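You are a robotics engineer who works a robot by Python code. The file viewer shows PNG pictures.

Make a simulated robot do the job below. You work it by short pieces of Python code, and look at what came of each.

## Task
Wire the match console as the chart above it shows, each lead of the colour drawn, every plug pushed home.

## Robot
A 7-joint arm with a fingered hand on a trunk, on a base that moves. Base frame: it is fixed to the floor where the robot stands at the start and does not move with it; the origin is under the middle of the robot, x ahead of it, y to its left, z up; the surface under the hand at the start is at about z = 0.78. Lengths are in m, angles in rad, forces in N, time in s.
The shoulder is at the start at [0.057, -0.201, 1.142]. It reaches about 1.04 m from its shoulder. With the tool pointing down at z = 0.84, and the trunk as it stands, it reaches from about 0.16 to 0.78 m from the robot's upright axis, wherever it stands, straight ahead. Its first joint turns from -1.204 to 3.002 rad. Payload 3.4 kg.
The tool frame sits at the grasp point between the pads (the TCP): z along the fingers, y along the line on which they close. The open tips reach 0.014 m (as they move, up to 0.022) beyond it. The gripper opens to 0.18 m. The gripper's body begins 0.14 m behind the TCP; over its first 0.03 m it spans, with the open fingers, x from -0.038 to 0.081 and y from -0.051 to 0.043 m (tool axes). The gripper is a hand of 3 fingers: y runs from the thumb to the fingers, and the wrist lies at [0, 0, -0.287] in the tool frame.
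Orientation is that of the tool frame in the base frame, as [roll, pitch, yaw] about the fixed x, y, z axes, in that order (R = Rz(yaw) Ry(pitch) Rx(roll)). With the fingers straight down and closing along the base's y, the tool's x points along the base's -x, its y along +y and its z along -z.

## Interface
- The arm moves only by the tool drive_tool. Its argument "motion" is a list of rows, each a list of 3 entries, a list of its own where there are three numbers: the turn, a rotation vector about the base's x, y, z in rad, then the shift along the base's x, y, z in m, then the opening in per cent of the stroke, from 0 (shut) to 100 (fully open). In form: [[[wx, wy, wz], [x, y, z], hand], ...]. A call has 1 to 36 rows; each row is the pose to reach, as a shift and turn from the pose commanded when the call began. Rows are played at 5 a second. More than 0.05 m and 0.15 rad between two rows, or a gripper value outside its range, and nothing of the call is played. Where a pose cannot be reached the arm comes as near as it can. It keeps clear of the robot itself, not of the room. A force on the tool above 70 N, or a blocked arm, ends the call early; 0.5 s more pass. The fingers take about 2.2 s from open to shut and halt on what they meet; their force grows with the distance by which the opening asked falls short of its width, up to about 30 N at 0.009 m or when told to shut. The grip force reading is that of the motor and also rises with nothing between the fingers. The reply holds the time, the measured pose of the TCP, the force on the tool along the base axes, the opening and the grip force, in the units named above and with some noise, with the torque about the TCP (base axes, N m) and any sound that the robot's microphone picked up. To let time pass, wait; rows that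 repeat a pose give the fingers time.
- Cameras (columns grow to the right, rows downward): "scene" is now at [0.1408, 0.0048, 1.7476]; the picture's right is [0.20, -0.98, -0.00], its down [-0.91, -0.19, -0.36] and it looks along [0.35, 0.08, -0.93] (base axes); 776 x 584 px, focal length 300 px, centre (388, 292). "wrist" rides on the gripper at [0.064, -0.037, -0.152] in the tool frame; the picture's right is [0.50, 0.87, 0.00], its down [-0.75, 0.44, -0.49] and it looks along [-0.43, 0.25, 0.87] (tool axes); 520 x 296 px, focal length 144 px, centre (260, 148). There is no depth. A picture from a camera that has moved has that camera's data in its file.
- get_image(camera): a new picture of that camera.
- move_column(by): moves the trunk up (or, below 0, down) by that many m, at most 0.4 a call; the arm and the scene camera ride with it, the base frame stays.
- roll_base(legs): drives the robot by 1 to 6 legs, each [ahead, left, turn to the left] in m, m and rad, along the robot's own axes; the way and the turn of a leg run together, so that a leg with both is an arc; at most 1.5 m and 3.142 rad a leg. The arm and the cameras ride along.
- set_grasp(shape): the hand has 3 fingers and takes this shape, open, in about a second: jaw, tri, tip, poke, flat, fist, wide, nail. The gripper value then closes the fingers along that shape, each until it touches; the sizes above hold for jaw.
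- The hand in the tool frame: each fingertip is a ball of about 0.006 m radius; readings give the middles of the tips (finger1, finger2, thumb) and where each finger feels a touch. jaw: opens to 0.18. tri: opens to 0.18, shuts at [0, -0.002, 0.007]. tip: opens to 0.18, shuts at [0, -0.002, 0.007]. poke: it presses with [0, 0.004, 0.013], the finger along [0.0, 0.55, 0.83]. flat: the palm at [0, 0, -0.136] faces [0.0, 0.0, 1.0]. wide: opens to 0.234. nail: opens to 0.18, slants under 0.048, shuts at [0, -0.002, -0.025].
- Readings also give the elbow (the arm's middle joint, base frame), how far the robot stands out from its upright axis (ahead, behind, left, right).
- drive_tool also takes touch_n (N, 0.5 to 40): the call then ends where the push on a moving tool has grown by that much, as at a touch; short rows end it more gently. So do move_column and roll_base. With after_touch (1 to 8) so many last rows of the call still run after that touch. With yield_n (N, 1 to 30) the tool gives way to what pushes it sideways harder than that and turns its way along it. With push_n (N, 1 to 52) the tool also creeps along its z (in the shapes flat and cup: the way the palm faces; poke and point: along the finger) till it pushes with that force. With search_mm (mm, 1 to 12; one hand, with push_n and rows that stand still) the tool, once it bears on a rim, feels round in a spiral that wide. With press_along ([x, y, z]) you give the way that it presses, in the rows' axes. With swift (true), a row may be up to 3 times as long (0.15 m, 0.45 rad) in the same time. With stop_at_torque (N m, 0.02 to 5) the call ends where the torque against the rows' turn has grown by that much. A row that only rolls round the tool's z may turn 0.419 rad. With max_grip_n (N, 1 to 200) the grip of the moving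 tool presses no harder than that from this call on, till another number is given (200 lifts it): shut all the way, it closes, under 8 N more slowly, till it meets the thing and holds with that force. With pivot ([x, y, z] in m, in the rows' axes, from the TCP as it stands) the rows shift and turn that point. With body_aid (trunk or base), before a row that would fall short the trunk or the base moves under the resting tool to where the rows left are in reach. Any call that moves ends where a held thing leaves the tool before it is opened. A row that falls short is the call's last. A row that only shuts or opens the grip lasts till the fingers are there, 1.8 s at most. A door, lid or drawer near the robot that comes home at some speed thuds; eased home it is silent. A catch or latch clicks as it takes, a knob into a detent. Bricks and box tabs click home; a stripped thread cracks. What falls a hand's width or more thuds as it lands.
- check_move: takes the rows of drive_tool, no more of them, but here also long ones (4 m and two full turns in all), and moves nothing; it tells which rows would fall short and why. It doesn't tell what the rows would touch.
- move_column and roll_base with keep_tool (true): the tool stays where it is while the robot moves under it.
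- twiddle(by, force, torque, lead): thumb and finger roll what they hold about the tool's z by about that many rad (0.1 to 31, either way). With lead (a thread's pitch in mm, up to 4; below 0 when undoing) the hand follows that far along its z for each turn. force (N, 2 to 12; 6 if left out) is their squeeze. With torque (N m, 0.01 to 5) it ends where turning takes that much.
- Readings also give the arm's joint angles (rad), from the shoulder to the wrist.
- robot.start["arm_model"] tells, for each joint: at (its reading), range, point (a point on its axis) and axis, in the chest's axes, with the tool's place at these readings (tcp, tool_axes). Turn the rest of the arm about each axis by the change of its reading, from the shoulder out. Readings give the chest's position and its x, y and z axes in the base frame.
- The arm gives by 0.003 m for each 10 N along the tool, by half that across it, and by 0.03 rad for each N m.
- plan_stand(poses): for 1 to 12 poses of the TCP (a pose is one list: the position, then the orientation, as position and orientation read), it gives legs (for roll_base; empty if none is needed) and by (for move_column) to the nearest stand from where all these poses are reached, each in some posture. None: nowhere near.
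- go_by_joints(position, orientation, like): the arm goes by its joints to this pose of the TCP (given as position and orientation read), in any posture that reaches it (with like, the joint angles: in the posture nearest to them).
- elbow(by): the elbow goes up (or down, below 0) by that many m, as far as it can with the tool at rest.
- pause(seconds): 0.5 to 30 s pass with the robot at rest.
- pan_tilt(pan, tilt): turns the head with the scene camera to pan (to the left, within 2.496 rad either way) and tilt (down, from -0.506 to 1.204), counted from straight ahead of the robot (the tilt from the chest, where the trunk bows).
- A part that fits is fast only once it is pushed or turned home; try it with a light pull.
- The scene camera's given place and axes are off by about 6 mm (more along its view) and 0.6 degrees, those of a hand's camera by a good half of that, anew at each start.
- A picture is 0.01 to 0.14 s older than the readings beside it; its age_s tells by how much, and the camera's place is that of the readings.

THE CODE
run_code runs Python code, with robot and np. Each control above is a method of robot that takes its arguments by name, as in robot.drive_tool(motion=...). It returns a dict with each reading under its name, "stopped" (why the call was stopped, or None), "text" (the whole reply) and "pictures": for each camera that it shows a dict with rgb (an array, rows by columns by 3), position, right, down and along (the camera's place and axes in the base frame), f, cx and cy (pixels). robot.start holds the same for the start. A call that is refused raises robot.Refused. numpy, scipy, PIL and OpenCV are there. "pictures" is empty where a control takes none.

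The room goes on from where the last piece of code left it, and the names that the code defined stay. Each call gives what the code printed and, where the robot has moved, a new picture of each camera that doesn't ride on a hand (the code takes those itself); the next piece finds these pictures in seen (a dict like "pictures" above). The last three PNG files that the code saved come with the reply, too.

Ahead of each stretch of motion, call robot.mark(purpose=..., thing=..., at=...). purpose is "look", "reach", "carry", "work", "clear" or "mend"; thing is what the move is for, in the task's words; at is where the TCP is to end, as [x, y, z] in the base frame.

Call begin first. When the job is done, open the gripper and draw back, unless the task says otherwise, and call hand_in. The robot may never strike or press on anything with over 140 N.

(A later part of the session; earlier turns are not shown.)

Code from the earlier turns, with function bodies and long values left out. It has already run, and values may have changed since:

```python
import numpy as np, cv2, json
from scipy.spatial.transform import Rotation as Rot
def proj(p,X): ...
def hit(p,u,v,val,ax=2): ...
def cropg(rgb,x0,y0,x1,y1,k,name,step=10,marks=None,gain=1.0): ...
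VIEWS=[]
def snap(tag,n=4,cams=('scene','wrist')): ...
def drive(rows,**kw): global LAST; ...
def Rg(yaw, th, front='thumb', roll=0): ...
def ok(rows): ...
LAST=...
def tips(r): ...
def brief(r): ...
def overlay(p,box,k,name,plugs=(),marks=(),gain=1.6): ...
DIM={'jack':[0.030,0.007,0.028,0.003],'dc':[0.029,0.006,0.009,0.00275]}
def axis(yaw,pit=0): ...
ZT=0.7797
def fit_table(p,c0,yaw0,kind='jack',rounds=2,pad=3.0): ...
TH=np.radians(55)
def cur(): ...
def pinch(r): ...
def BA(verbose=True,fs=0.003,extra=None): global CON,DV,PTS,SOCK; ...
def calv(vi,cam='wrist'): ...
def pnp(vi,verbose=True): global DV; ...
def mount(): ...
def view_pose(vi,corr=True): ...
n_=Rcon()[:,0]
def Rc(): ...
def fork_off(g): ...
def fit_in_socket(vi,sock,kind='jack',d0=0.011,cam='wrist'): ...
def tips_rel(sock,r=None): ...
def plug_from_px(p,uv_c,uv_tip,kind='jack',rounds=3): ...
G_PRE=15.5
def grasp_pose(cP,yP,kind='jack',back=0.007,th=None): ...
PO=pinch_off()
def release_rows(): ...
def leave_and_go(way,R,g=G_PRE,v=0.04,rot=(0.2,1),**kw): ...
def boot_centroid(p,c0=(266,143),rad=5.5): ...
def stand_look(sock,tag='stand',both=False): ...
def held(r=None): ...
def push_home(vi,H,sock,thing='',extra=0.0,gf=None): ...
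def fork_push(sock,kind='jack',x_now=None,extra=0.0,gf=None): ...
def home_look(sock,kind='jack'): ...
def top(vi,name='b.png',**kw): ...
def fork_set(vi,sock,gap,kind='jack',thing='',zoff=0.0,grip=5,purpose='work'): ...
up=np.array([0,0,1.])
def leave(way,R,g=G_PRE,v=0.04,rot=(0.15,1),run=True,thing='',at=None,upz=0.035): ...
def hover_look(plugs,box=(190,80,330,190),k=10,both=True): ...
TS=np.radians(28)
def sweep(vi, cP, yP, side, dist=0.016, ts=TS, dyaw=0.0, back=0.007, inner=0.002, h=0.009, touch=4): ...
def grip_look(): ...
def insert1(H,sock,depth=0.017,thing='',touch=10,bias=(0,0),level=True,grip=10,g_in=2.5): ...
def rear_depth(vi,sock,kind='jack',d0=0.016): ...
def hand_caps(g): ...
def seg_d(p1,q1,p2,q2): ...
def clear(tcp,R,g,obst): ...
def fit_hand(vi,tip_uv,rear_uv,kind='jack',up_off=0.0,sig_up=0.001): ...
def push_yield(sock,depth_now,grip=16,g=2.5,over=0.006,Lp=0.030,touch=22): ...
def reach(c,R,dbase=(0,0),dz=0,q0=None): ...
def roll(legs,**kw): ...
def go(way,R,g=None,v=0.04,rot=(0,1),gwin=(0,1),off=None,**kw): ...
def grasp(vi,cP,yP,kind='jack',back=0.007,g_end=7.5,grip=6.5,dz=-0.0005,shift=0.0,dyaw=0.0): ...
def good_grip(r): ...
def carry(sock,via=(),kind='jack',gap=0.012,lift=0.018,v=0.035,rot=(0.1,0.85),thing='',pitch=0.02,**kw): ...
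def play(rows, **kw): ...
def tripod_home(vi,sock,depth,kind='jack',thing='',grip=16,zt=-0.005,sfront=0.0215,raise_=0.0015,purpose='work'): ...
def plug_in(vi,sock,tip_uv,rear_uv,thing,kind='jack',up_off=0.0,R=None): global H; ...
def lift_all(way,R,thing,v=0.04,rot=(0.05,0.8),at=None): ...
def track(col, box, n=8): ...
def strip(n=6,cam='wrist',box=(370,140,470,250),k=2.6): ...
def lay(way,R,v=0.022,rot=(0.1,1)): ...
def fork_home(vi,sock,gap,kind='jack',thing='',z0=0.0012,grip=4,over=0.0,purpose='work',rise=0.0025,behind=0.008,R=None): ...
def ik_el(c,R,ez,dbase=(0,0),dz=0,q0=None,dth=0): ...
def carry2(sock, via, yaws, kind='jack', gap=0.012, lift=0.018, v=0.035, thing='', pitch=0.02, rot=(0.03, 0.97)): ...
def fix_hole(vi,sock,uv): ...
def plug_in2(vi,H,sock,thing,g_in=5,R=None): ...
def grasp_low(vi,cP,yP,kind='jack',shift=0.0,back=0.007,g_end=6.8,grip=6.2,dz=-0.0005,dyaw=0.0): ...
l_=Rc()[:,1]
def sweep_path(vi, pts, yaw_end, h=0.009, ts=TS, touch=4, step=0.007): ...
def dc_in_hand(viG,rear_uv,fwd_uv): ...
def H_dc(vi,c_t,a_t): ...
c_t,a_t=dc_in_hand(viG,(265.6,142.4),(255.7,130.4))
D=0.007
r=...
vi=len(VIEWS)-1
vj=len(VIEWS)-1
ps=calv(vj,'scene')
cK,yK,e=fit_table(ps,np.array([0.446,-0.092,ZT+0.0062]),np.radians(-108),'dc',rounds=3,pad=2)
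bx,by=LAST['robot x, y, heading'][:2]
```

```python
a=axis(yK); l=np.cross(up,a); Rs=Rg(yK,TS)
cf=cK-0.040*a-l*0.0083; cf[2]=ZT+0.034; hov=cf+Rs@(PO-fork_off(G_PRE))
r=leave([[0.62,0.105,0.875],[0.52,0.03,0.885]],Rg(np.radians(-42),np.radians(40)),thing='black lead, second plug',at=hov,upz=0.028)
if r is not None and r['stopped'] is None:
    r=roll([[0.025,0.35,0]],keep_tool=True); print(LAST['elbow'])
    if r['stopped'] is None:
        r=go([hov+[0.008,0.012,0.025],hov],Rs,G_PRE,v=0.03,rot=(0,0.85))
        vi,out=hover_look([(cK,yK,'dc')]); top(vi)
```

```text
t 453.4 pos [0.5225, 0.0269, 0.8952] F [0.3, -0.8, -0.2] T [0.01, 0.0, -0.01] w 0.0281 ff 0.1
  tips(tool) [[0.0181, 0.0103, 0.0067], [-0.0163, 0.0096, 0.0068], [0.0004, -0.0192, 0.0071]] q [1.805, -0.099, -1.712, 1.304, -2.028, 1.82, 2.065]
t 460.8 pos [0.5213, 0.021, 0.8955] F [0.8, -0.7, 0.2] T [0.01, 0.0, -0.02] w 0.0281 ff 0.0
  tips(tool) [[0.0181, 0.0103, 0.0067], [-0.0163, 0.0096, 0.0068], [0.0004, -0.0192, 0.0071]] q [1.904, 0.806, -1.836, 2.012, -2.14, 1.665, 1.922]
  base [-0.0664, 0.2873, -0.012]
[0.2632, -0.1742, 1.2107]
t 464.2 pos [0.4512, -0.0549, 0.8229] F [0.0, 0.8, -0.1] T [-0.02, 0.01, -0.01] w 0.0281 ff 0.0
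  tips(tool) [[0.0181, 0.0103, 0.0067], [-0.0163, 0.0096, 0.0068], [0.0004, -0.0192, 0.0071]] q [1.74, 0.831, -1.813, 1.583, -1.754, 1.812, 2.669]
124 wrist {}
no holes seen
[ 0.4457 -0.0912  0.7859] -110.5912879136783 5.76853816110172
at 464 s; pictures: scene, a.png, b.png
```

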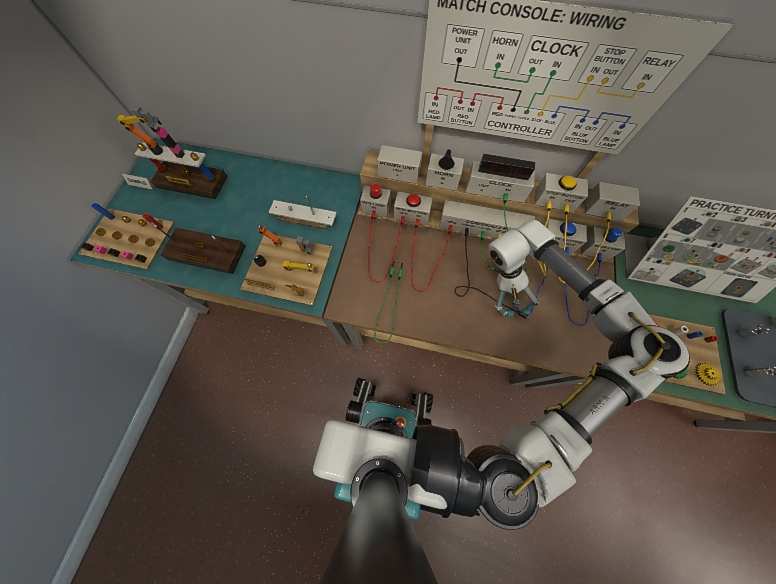

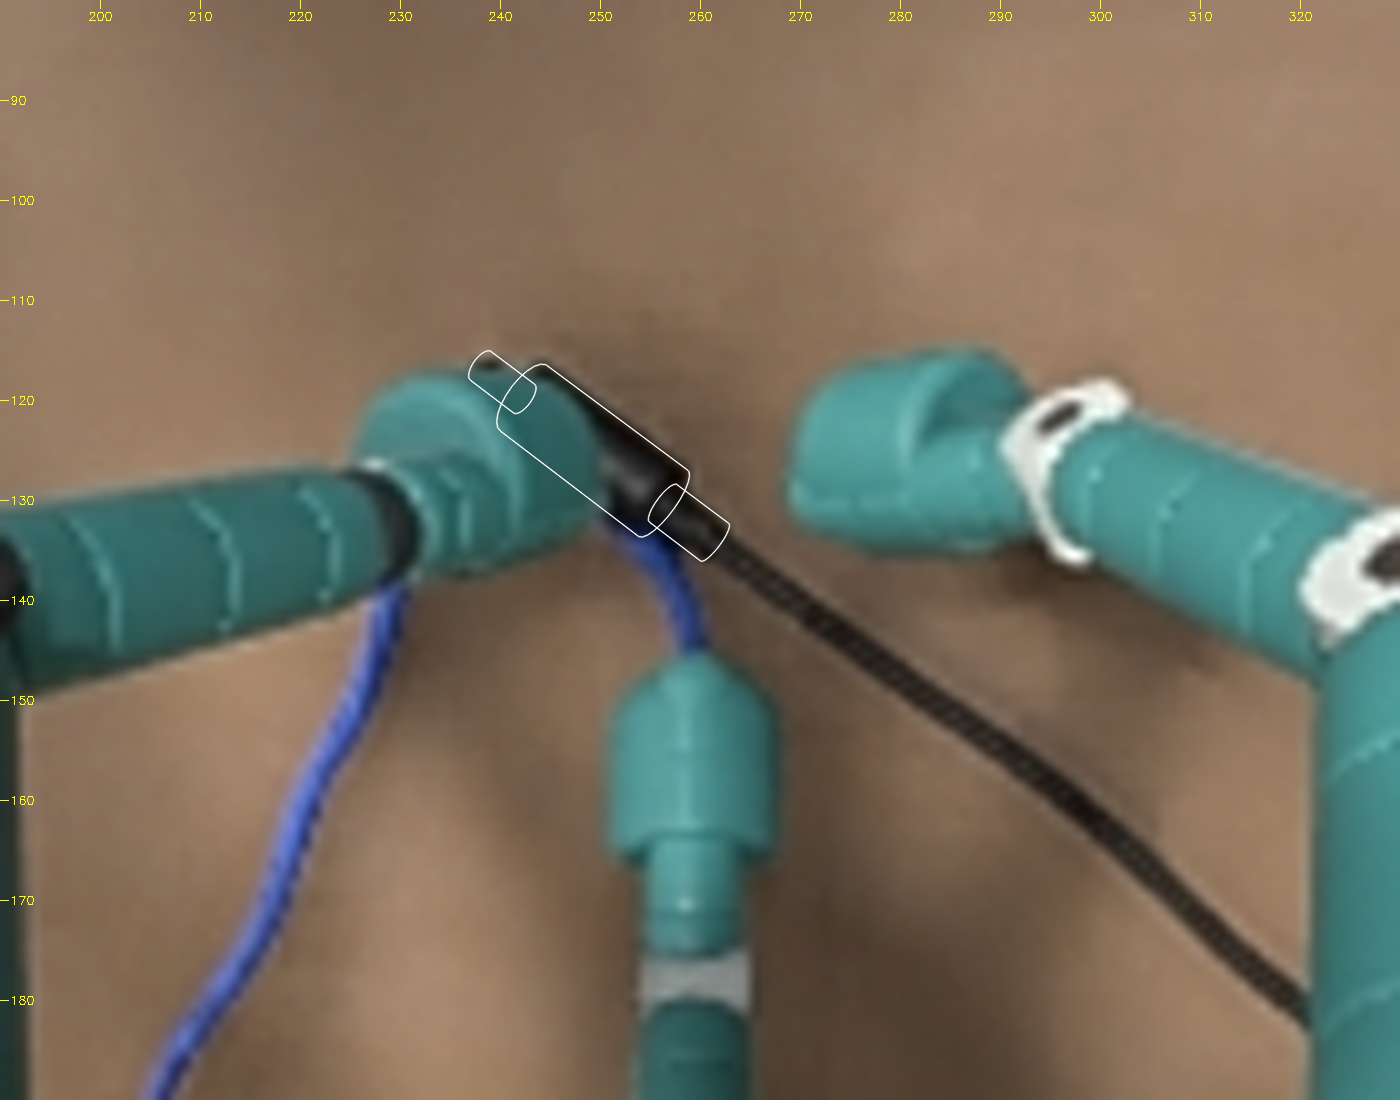

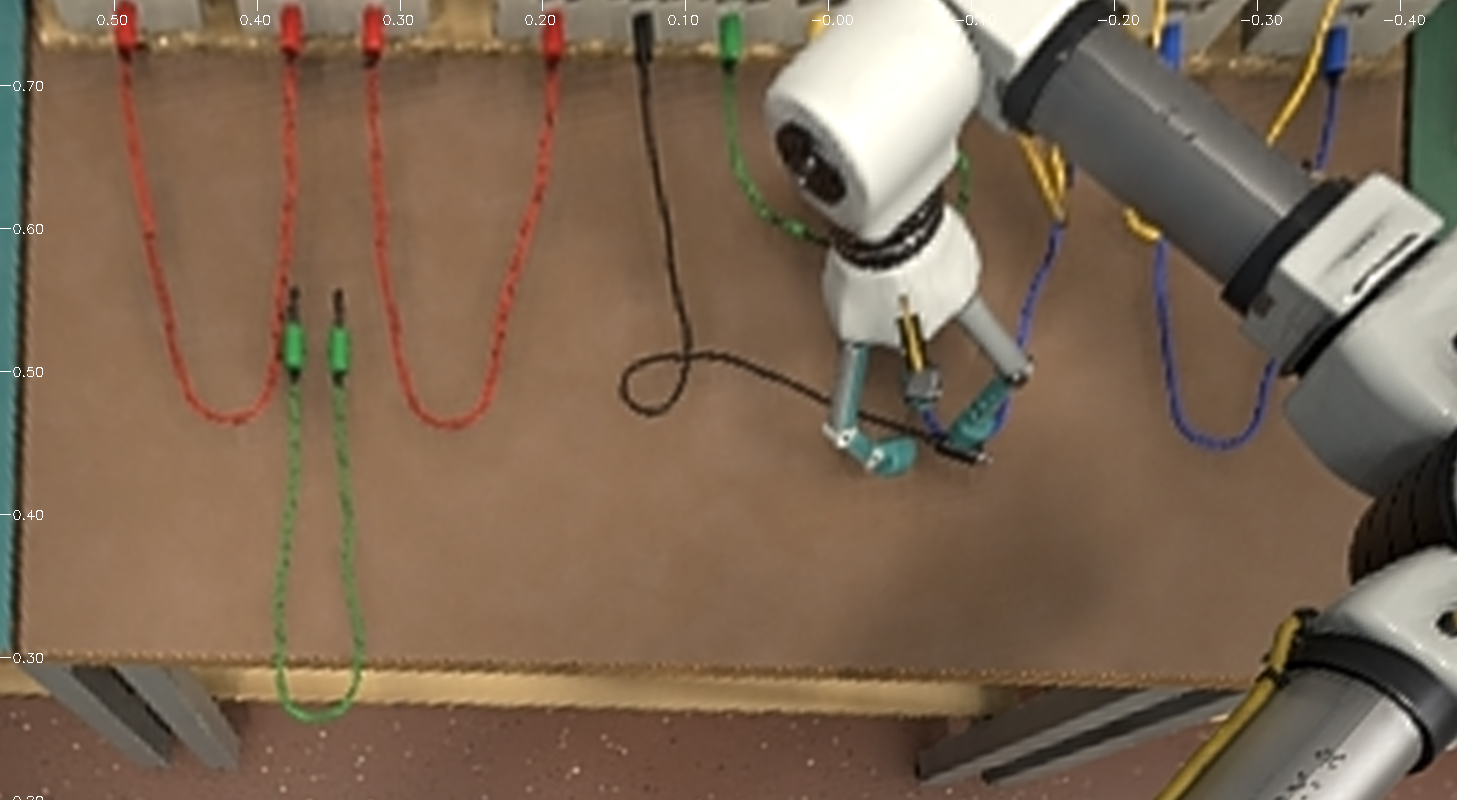

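```python
cP,yP,_=out[0]; a=axis(yP); l=np.cross(up,a); p=calv(vi)
B=np.array([hit(p,*uv,ZT+0.0025) for uv in [(254,134),(258,139),(259.5,145)]]); print('blue (along,left) mm',np.round((B-cP)@np.array([a,l]).T*1000,1))
pts=[cP-0.038*a-0.0088*l,cP-0.036*a-0.026*l,cP-0.022*a-0.044*l]
r=sweep_path(vi,[q[:2] for q in pts],yP)
v=snap('hov',4,cams=('wrist','scene')); vi=len(VIEWS)-1; pnp(vi); p=calv(vi)
cP,yP,e=fit_table(p,cP-0.034*l+0.006*a,yP,'dc',rounds=4,pad=3); print(cP,np.degrees(yP),e)
overlay(p,(210,95,310,175),13,'a.png',[(cP,axis(yP),'dc')],gain=2.0)
```

```text
blue (along,left) mm [[-12.6   8.5]
 [-22.3  11.1]
 [-29.4  17.6]]
t 467.5 pos [0.4133, -0.0549, 0.7999] F [-0.6, 0.1, -0.1] T [0.06, 0.02, 0.0] w 0.0278 ff 0.1
  tips(tool) [[0.0166, 0.0109, 0.0076], [-0.0163, 0.0096, 0.0068], [0.0004, -0.0192, 0.0071]] q [1.744, 0.518, -2.135, 1.478, -1.74, 1.969, 2.845]
 tips z [ 6.9  8.5 31.8]
125 wrist {}
no holes seen
[ 0.408  -0.0907  0.7859] -108.10241725458626 12.727088519891067
at 467 s; pictures: scene, a.png
```

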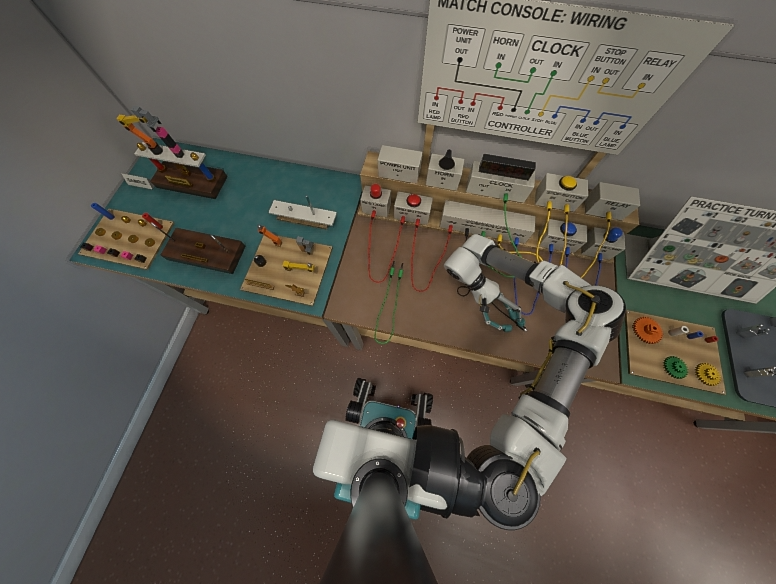

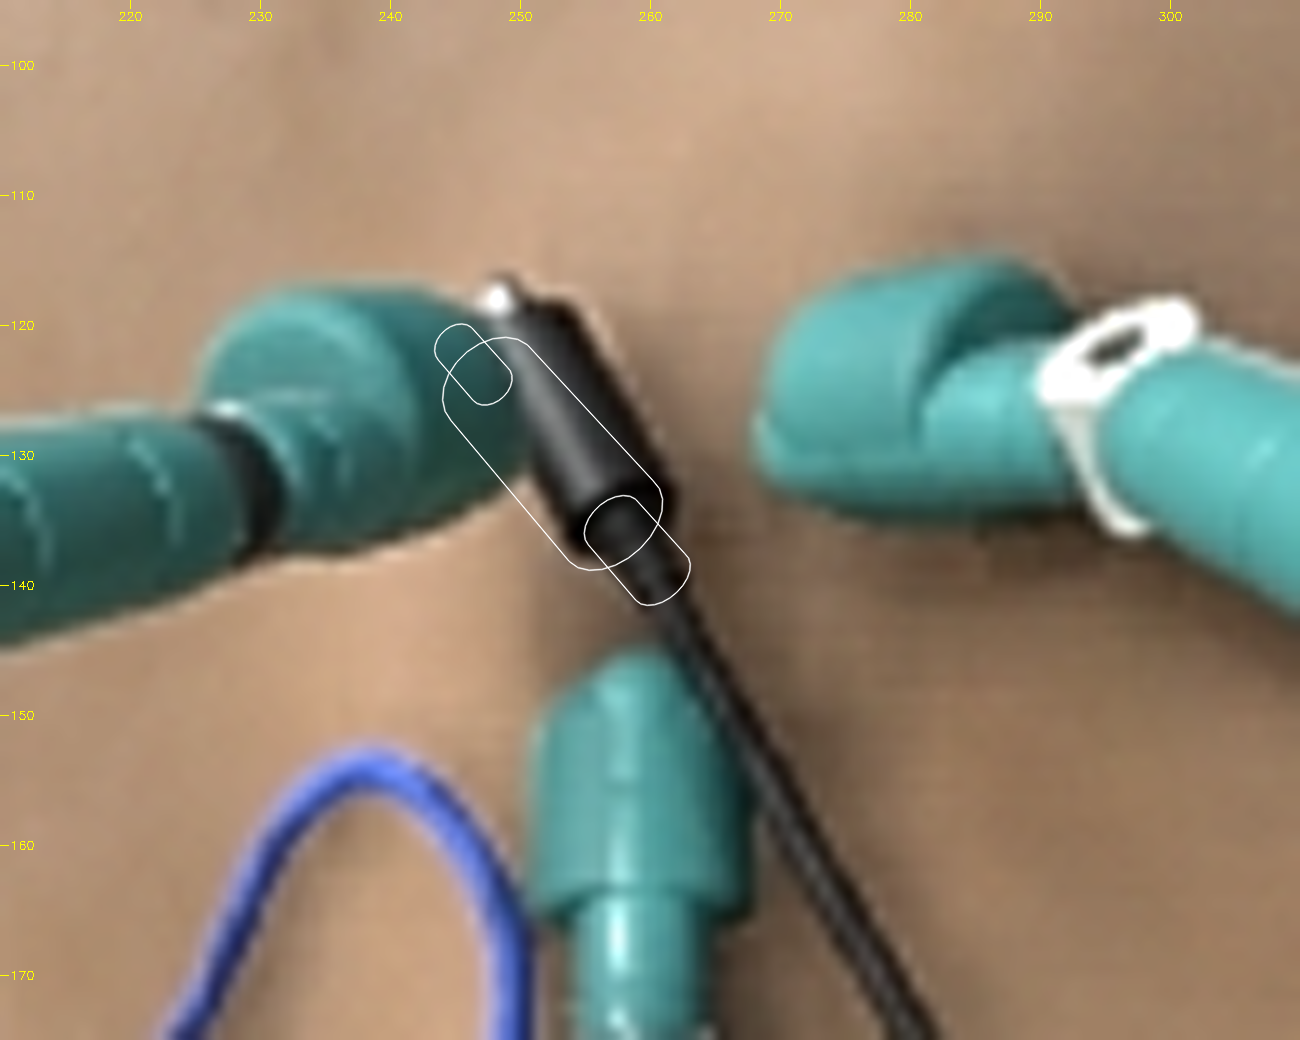

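```python
zk=ZT+0.0062; rr=hit(p,257.8,134.6,zk); tt=hit(p,248.5,117.3,zk); yP=np.arctan2(*(tt-rr)[1::-1]); print(np.linalg.norm(tt-rr),np.degrees(yP))
cP=rr+axis(yP)*0.014
c2,y2,e=fit_table(p,cP,yP,'dc',rounds=2,pad=2); print(cP,c2,np.degrees(y2),e)
overlay(p,(235,105,280,150),22,'a.png',[(cP,axis(yP),'dc')],gain=2.2)
pt,Rv=view_pose(vi); print('hand yaw',np.degrees(np.arctan2(Rv[1,2],Rv[0,2])))
```

```text
0.0355702220593948 -120.45831159352952
[ 0.4041 -0.0885  0.7859] [ 0.4045 -0.0878  0.7859] -120.64199526133434 5.664862441741919
hand yaw -110.25102722994605
at 467 s; pictures: a.png
```

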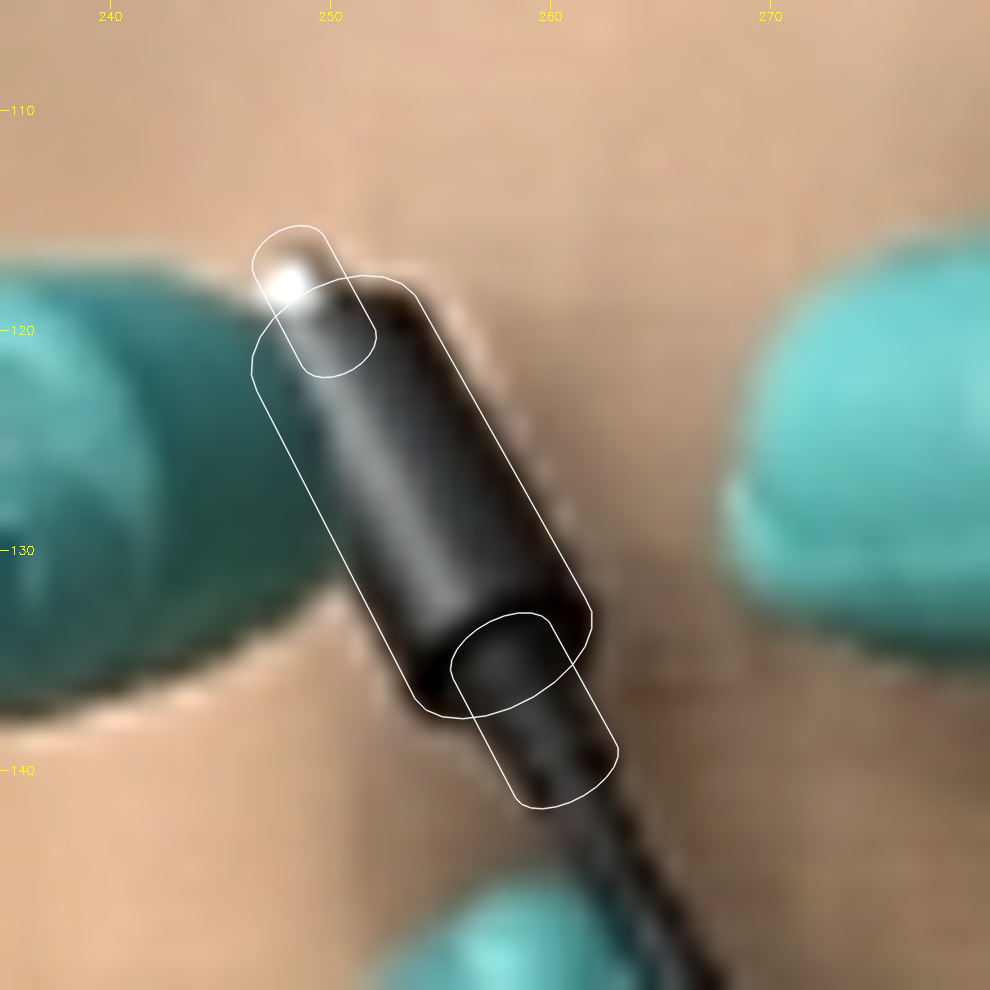

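```python
import inspect
print(vi,cP,np.degrees(yP))
```

```text
125 [ 0.4041 -0.0885  0.7859] -120.45831159352952
at 467 s; pictures: none, as the robot has not moved
```

```python
p=calv(vi); overlay(p,(170,70,350,200),7,'a.png',[(cP,axis(yP),'dc')])
from PIL import Image
s=robot.get_image(camera='scene')['pictures']['scene']['rgb']
Image.fromarray(s).resize((1552,1168),Image.LANCZOS).save('b.png')
```

```text
at 467 s; pictures: a.png, b.png
```

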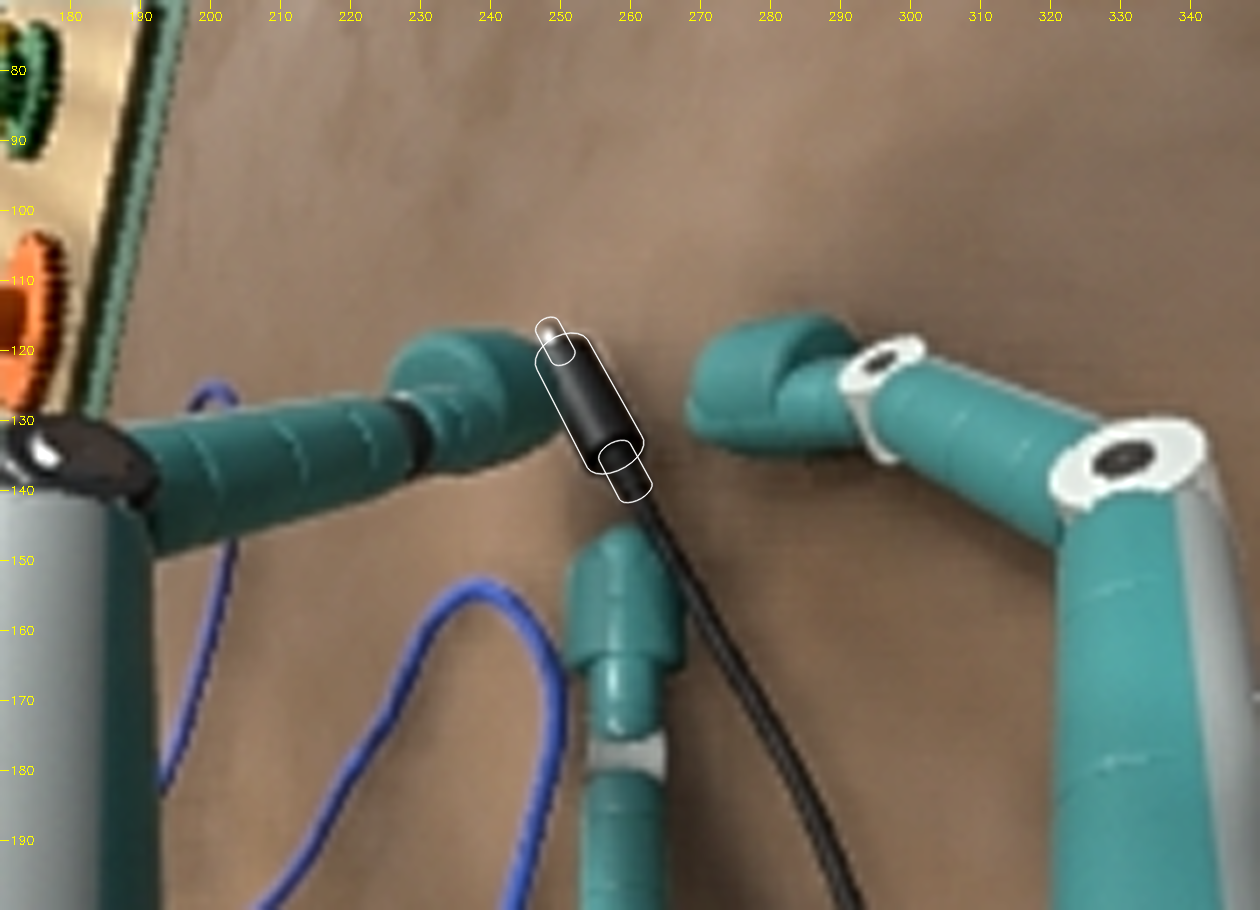

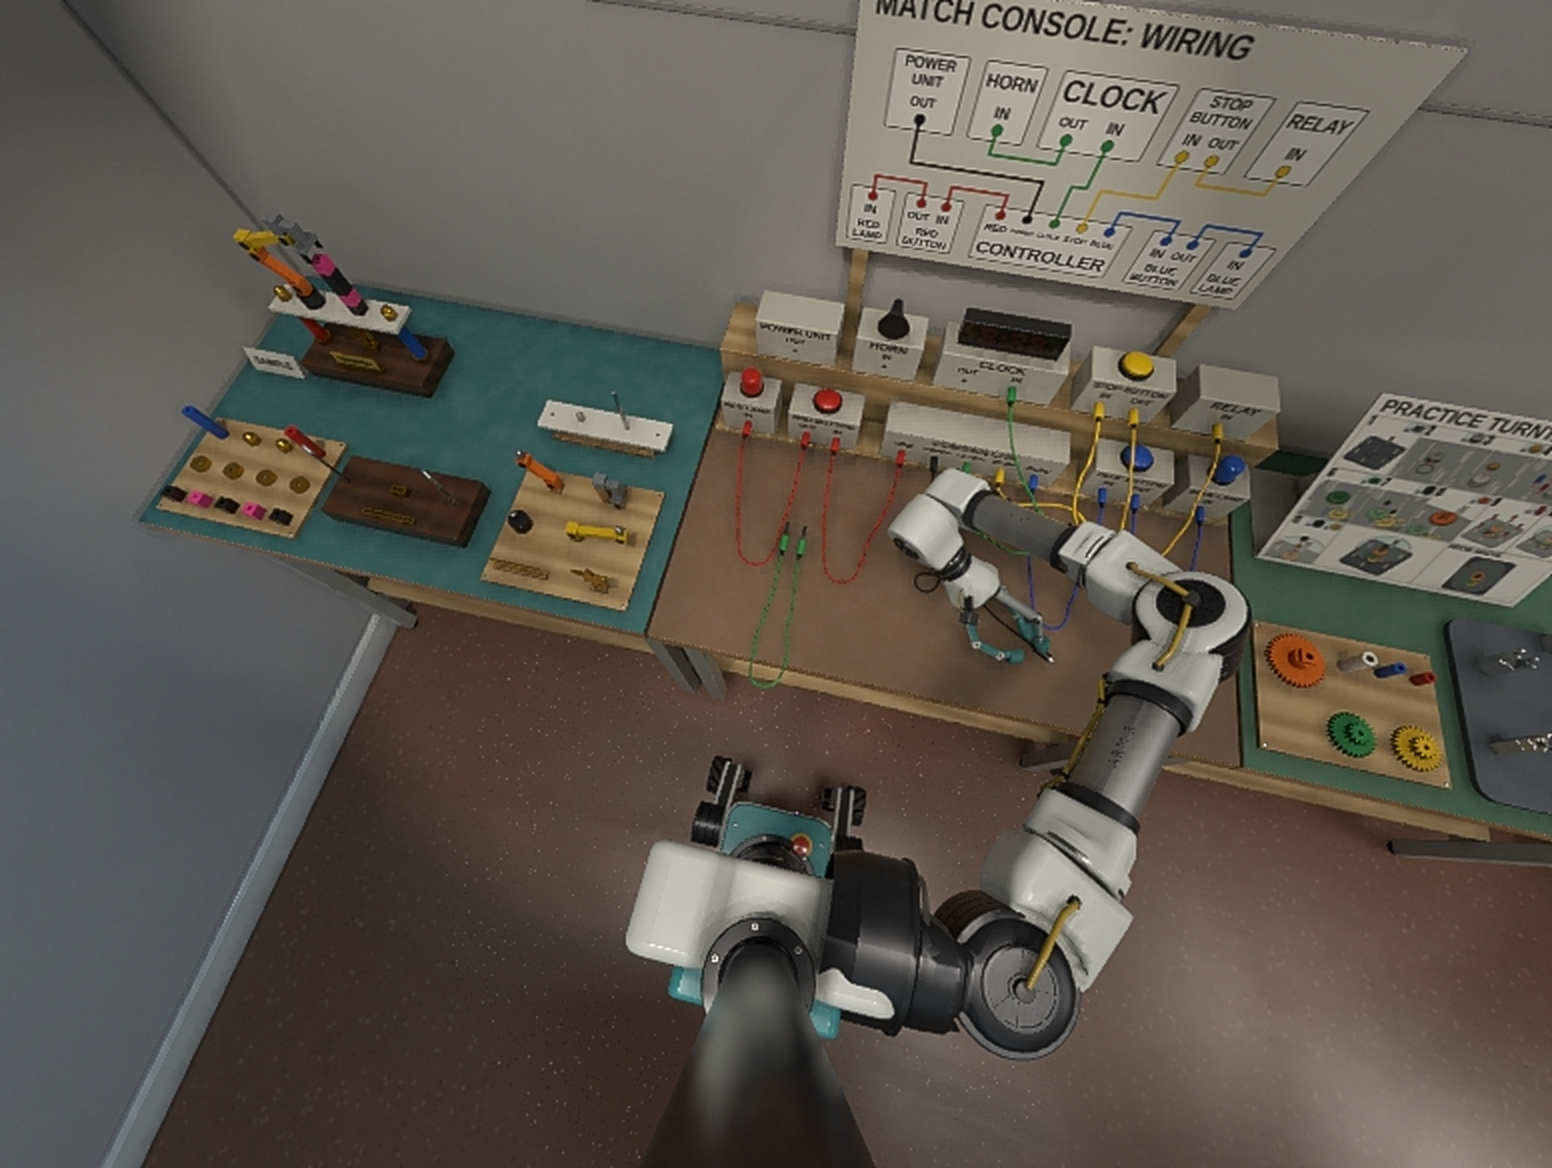

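```python
pt,Rv=view_pose(vi)
for dy in [0,0.04,0.08,0.12]:
    c,_=grasp_pose(cP,yP,'dc',0.007); Rt=Rg(yP+dy,TH); c=c+up*-0.0005
    w=Rot.from_matrix(Rt@Rv.T).as_rotvec(); d=(c-Rt@PO)-pt
    r=robot.check_move(motion=[[list(map(float,w)),list(map(float,d)),15.5]])
    print(dy,np.round(d*1000,1),np.round(w,3),r['text'][:300])
print(np.round((tips(LAST)[:,2]-ZT)*1000,1), LAST['force'])
```

```text
0 [ -4.5 -25.2  -3.8] [ 0.002 -0.001 -0.178] every row is in reach
fingertips at the last pose, as now bent (base frame): [[0.394, -0.072, 0.785], [0.423, -0.089, 0.785], [0.4, -0.095, 0.809]]
0.04 [ -4.5 -25.2  -3.8] [ 0.002 -0.001 -0.138] every row is in reach
fingertips at the last pose, as now bent (base frame): [[0.394, -0.072, 0.785], [0.424, -0.088, 0.785], [0.4, -0.095, 0.809]]
0.08 [ -4.6 -25.2  -3.8] [ 0.002 -0.001 -0.098] every row is in reach
fingertips at the last pose, as now bent (base frame): [[0.393, -0.073, 0.785], [0.424, -0.088, 0.785], [0.401, -0.096, 0.809]]
0.12 [ -4.6 -25.2  -3.8] [ 0.002 -0.001 -0.058] every row is in reach
fingertips at the last pose, as now bent (base frame): [[0.393, -0.073, 0.785], [0.424, -0.087, 0.785], [0.402, -0.096, 0.809]]
[ 6.9  8.5 31.8] [-0.6, 0.1, -0.1]
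at 467 s; pictures: scene
```

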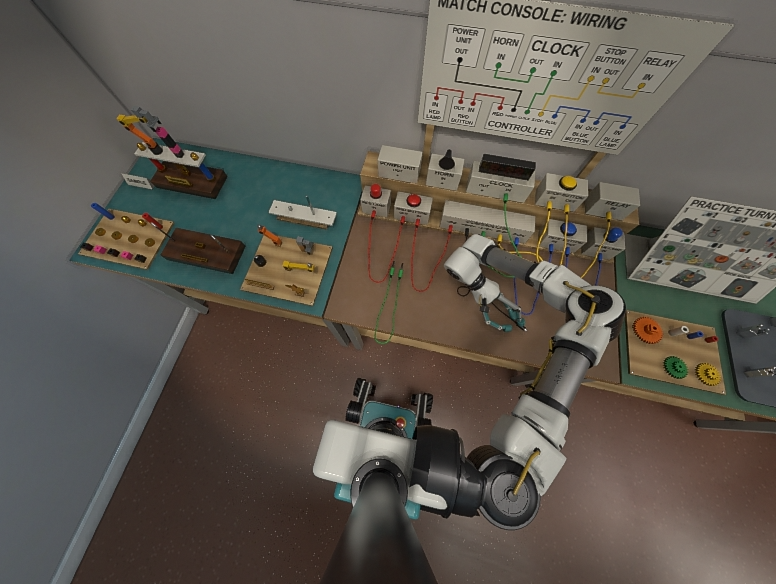

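```python
pt,Rv=view_pose(vi); p=calv(vi)
c,_=grasp_pose(cP,yP,'dc',0.007); Rt=Rg(yP+0.04,TH); c=c+up*-0.0005; pf=c-Rt@PO
rear=cP-0.014*axis(yP); fwd=cP+0.005*axis(yP)
for X in (rear,fwd):
    Xt=Rt.T@(X-pf); print(proj(p,X),'->',proj(p,pt+Rv@Xt))
print([np.round(proj(p,t),1) for t in tips(LAST)])
print(DIM, PO, pinch(LAST))
cropg(p['rgb'],225,102,295,152,16,'a.png',gain=1.6,step=5,marks=[proj(p,rear)]+[proj(p,t) for t in tips(LAST)])
```

```text
[257.8 134.6] -> [267.5659 142.9726]
[252.638  124.9976] -> [260.267  133.4231]
[array([274.6, 130.4]), array([260.2, 150.4]), array([246.6, 129.8])]
{'jack': [0.028, 0.007, 0.03, 0.003], 'dc': [0.028, 0.0062, 0.009, 0.00275]} [0.     0.0075 0.0068] [0.0002 0.0102 0.0072]
at 467 s; pictures: a.png
```

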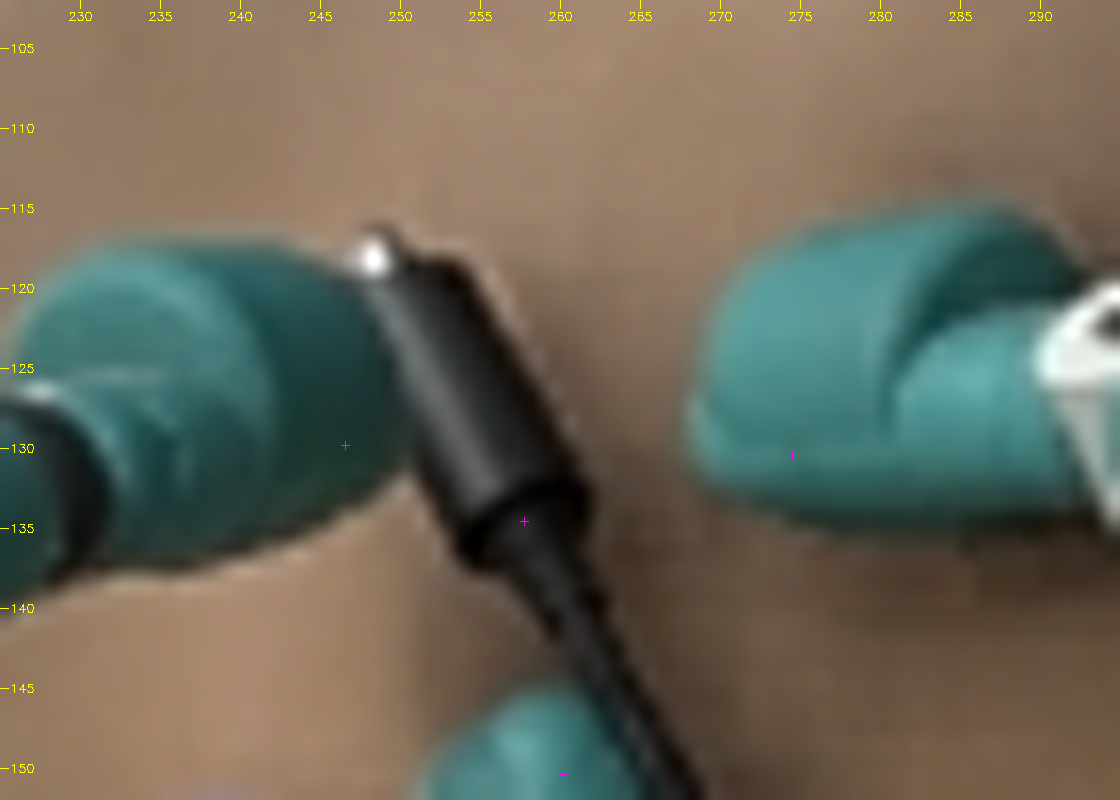

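```python
c,_=grasp_pose(cP,yP,'dc',0.007)
robot.mark(purpose='reach',thing='black lead, second plug',at=list(map(float,c-Rg(yP,TH)@PO)))
r=grasp_low(vi,cP,yP,kind='dc',g_end=5.8,grip=6.2,dz=-0.0003,dyaw=0.02)
print(good_grip(r), r.get('touch'))
v=snap('kgrip',5,cams=('wrist',)); viG=len(VIEWS)-1; pnp(viG); p=calv(viG)
cropg(p['rgb'],230,102,290,162,18,'a.png',gain=1.8,step=5,marks=[(265.6,142.4),(255.7,130.4)])
```

```text
t 469.4 pos [0.4086, -0.0802, 0.7948] F [0.1, -0.4, 0.5] T [0.01, -0.01, -0.01] w 0.0171 ff 6.6
  tips(tool) [[0.0106, 0.0035, 0.0061], [-0.0118, 0.0047, 0.0057], [0.0, -0.0093, 0.0045]] q [1.723, 0.565, -2.128, 1.375, -1.696, 1.979, 2.848]
  > mean force: [-0.19, 0.12, -0.24]
  > touch: [[0.0074, 0.0038, 0.0071], [-0.0072, 0.0042, 0.0064], [0.0006, -0.0042, 0.0084]]
 tips z [ 8.8  8.  20.1]
  span 0.0224 contact below tip centre 0.0004
True [[0.0074, 0.0038, 0.0071], [-0.0072, 0.0042, 0.0064], [0.0006, -0.0042, 0.0084]]
126 wrist {}
no holes seen
at 469 s; pictures: scene, a.png
```

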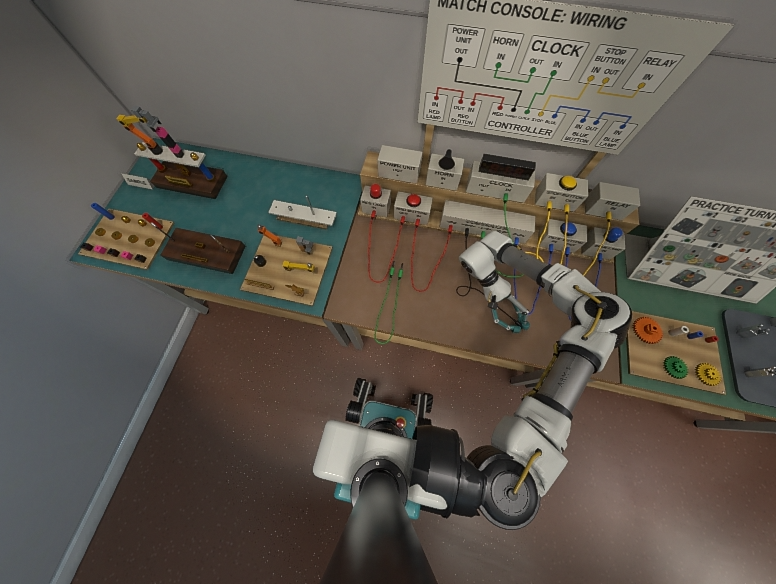

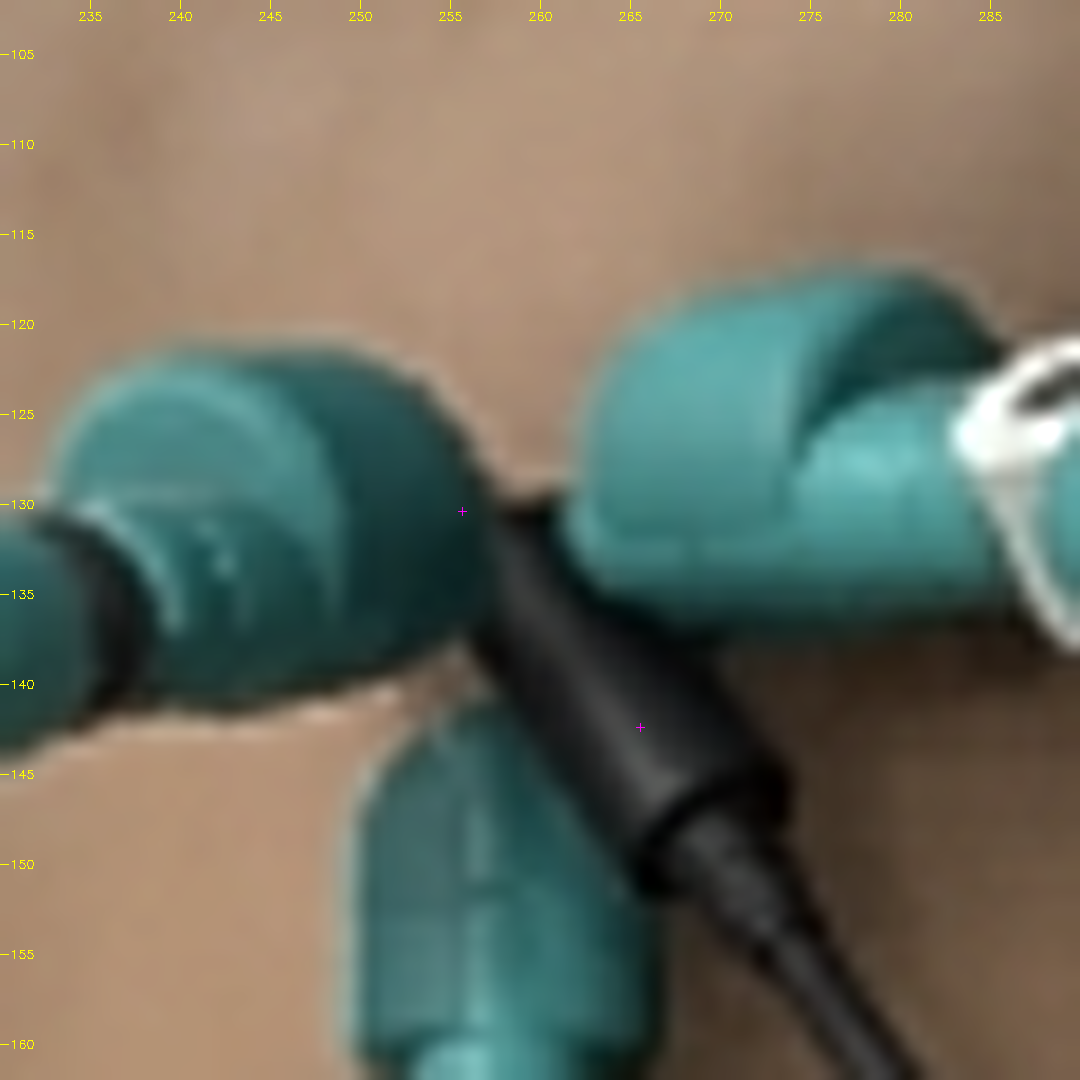

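```python
c_t0,a_t0=c_t.copy(),a_t.copy(); print('first plug',c_t0,a_t0)
c_t,a_t=dc_in_hand(viG,rear_uv=(269.7,147.7),fwd_uv=(260.4,134.0)); print(c_t,a_t)
p=calv(viG); pt,Rt=view_pose(viG)
overlay(p,(235,110,295,165),18,'a.png',[(pt+Rt@c_t,Rt@a_t,'dc')])
print(DV.get((125,'wrist')),DV.get((126,'wrist')))
```

```text
first plug [-0.0012  0.0014  0.0136] [ 0.0003 -0.5738  0.819 ]
plug yaw - hand yaw -5.1 centre - pinch (along,left,up) mm [-1.1  0.2 -3.7]
[-0.001   0.0077  0.0071] [ 0.0896 -0.5706  0.8163]
[0. 0. 0. 0. 0. 0.] [0. 0. 0. 0. 0. 0.]
at 469 s; pictures: a.png
```

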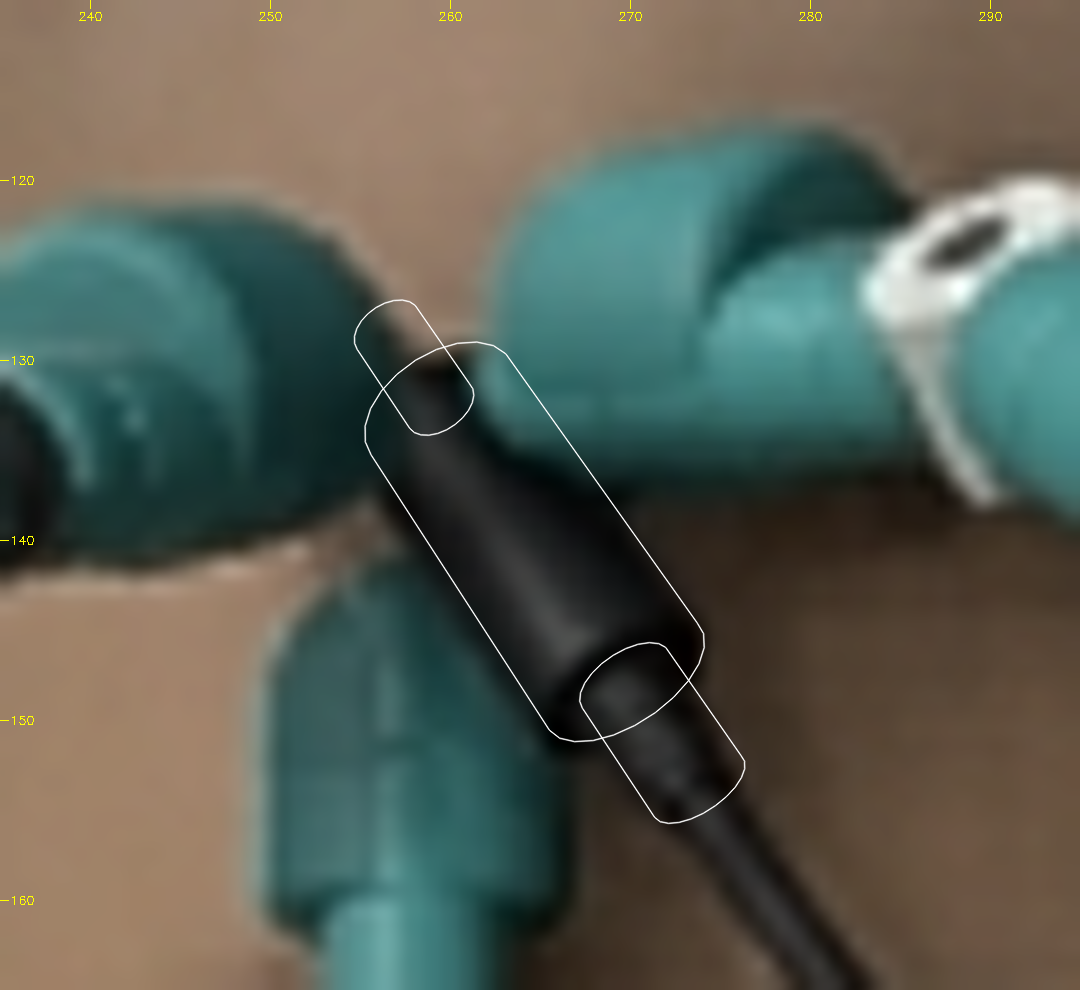

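```python
p=calv(viG); pt,Rt=view_pose(viG); t=np.array(r['touch']); P0=pt+Rt@t[:2].mean(0)
rr=hit(p,269.7,147.7,P0[2]-0.0005); ff=hit(p,260.4,134.0,P0[2]-0.0005); a=(ff-rr)/np.linalg.norm(ff-rr)
print('pinch ahead of rear face',(P0-rr)@a,'side',(P0-rr)@np.cross(up,a),'yaw',np.degrees(np.arctan2(a[1],a[0])), 'P0 z',P0[2]-ZT)
back=(P0-rr)@a-0.0075
w=np.array([0,0,-0.04]); off=Rt@PO; dd=-a*back+off-Rot.from_rotvec(w).as_matrix()@off
rows=[[w*0,[0,0,0],12.5],[w*0.5,dd*0.5+up*0.0005,12.5],[w,dd,12.5],[w,dd,9.5],[w,dd,5.8],[w,dd,5.8]]
print(back,ok(rows))
if 0.006<back<0.014 and ok(rows):
    robot.mark(purpose='mend',thing='black lead, second plug',at=list(map(float,cur()[0]+dd)))
    r=drive(rows,max_grip_n=6.2); brief(r); print(good_grip(r))
    v=snap('kgrip',5,cams=('wrist',)); viG=len(VIEWS)-1; pnp(viG); p=calv(viG)
    cropg(p['rgb'],230,102,290,162,18,'a.png',gain=1.8,step=5,marks=[(265.6,142.4),(255.7,130.4)])
```

```text
pinch ahead of rear face 0.01775809072034514 side 0.0007301617028232579 yaw -124.49650292372827 P0 z 0.009456795947620389
0.010258090720345139 True
t 472.3 pos [0.4149, -0.0716, 0.7947] F [0.2, -0.1, 0.0] T [0.02, 0.0, -0.04] w 0.0144 ff 6.1
  tips(tool) [[0.0106, 0.0035, 0.0061], [-0.0117, 0.0043, 0.0053], [0.0011, -0.009, 0.005]] q [1.71, 0.541, -2.115, 1.321, -1.676, 1.99, 2.848]
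  > mean force: [-0.16, 0.02, -0.09]
  > touch: [[0.0069, 0.0045, 0.0062], [-0.0074, 0.0049, 0.0064], [0.0, -0.0045, 0.0079]]
  span 0.0223 contact below tip centre 0.0010
True
127 wrist {}
no holes seen
at 472 s; pictures: scene, a.png
```

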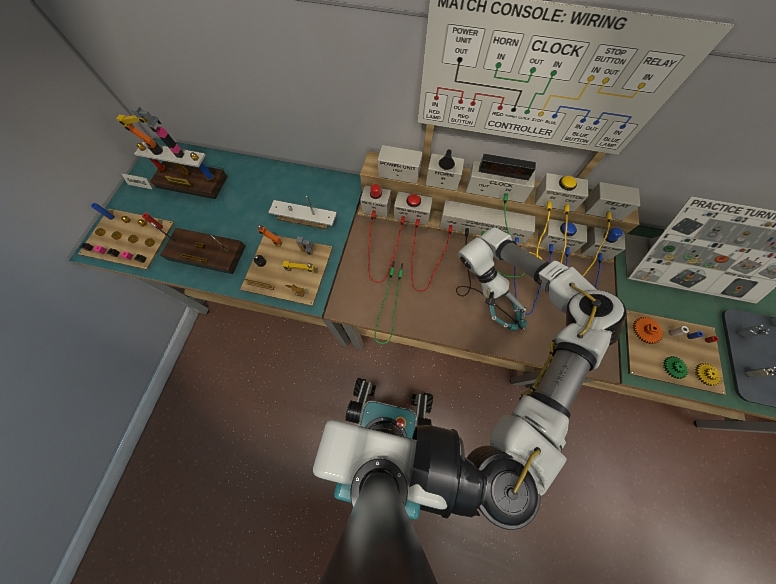

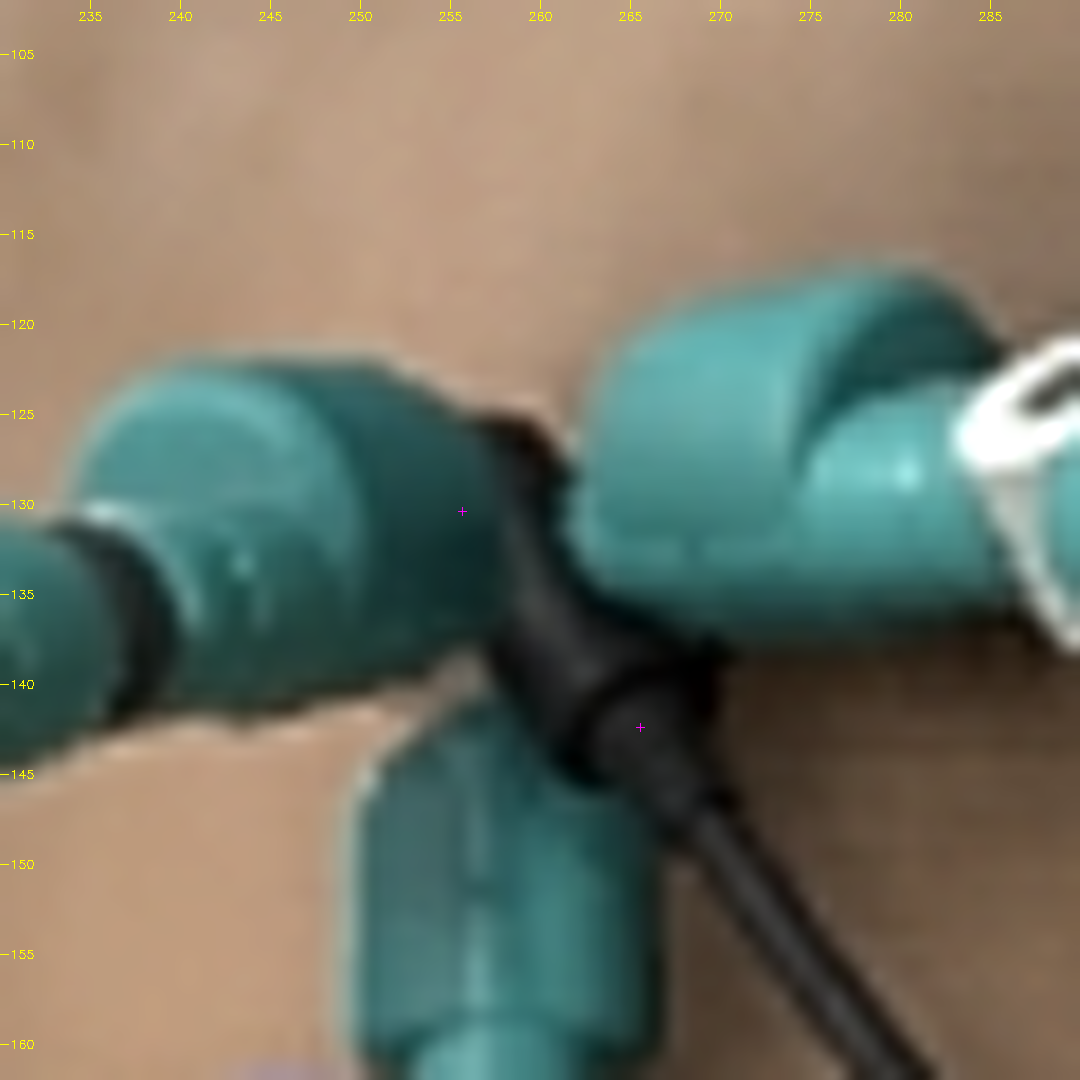

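```python
p=calv(viG); pt,Rt=view_pose(viG); t=np.array(r['touch']); P0=pt+Rt@t[:2].mean(0)
res=[]
for dz in (0.0,-0.0008,-0.0016):
    rr=hit(p,265.4,142.1,P0[2]+dz); ff=hit(p,256.2,130.0,P0[2]+dz); a=(ff-rr)/np.linalg.norm(ff-rr); c=rr+a*0.014
    print(dz,'pinch ahead of rear',round((P0-rr)@a,4),'side',round((P0-rr)@np.cross(up,a),4),Rt.T@(c-pt),Rt.T@a); res.append((c,a))
overlay(p,(235,110,295,165),18,'a.png',[(res[1][0],res[1][1],'dc')])
# first plug's picture for comparison
idx=[i for i,v in enumerate(VIEWS) if v.get('tag')=='kgrip' or v.get('name')=='kgrip']; print(idx, VIEWS[-1].keys())
```

```text
0.0 pinch ahead of rear 0.0069 side 0.0002 [0.0002 0.0006 0.0121] [ 0.037  -0.573   0.8187]
-0.0008 pinch ahead of rear 0.0062 side -0.0003 [-0.0002  0.0009  0.0131] [ 0.037  -0.573   0.8187]
-0.0016 pinch ahead of rear 0.0056 side -0.0007 [-0.0007  0.0012  0.0141] [ 0.037  -0.573   0.8187]
[118, 126, 127] dict_keys(['tag', 'r', 'wrist'])
at 472 s; pictures: a.png
```

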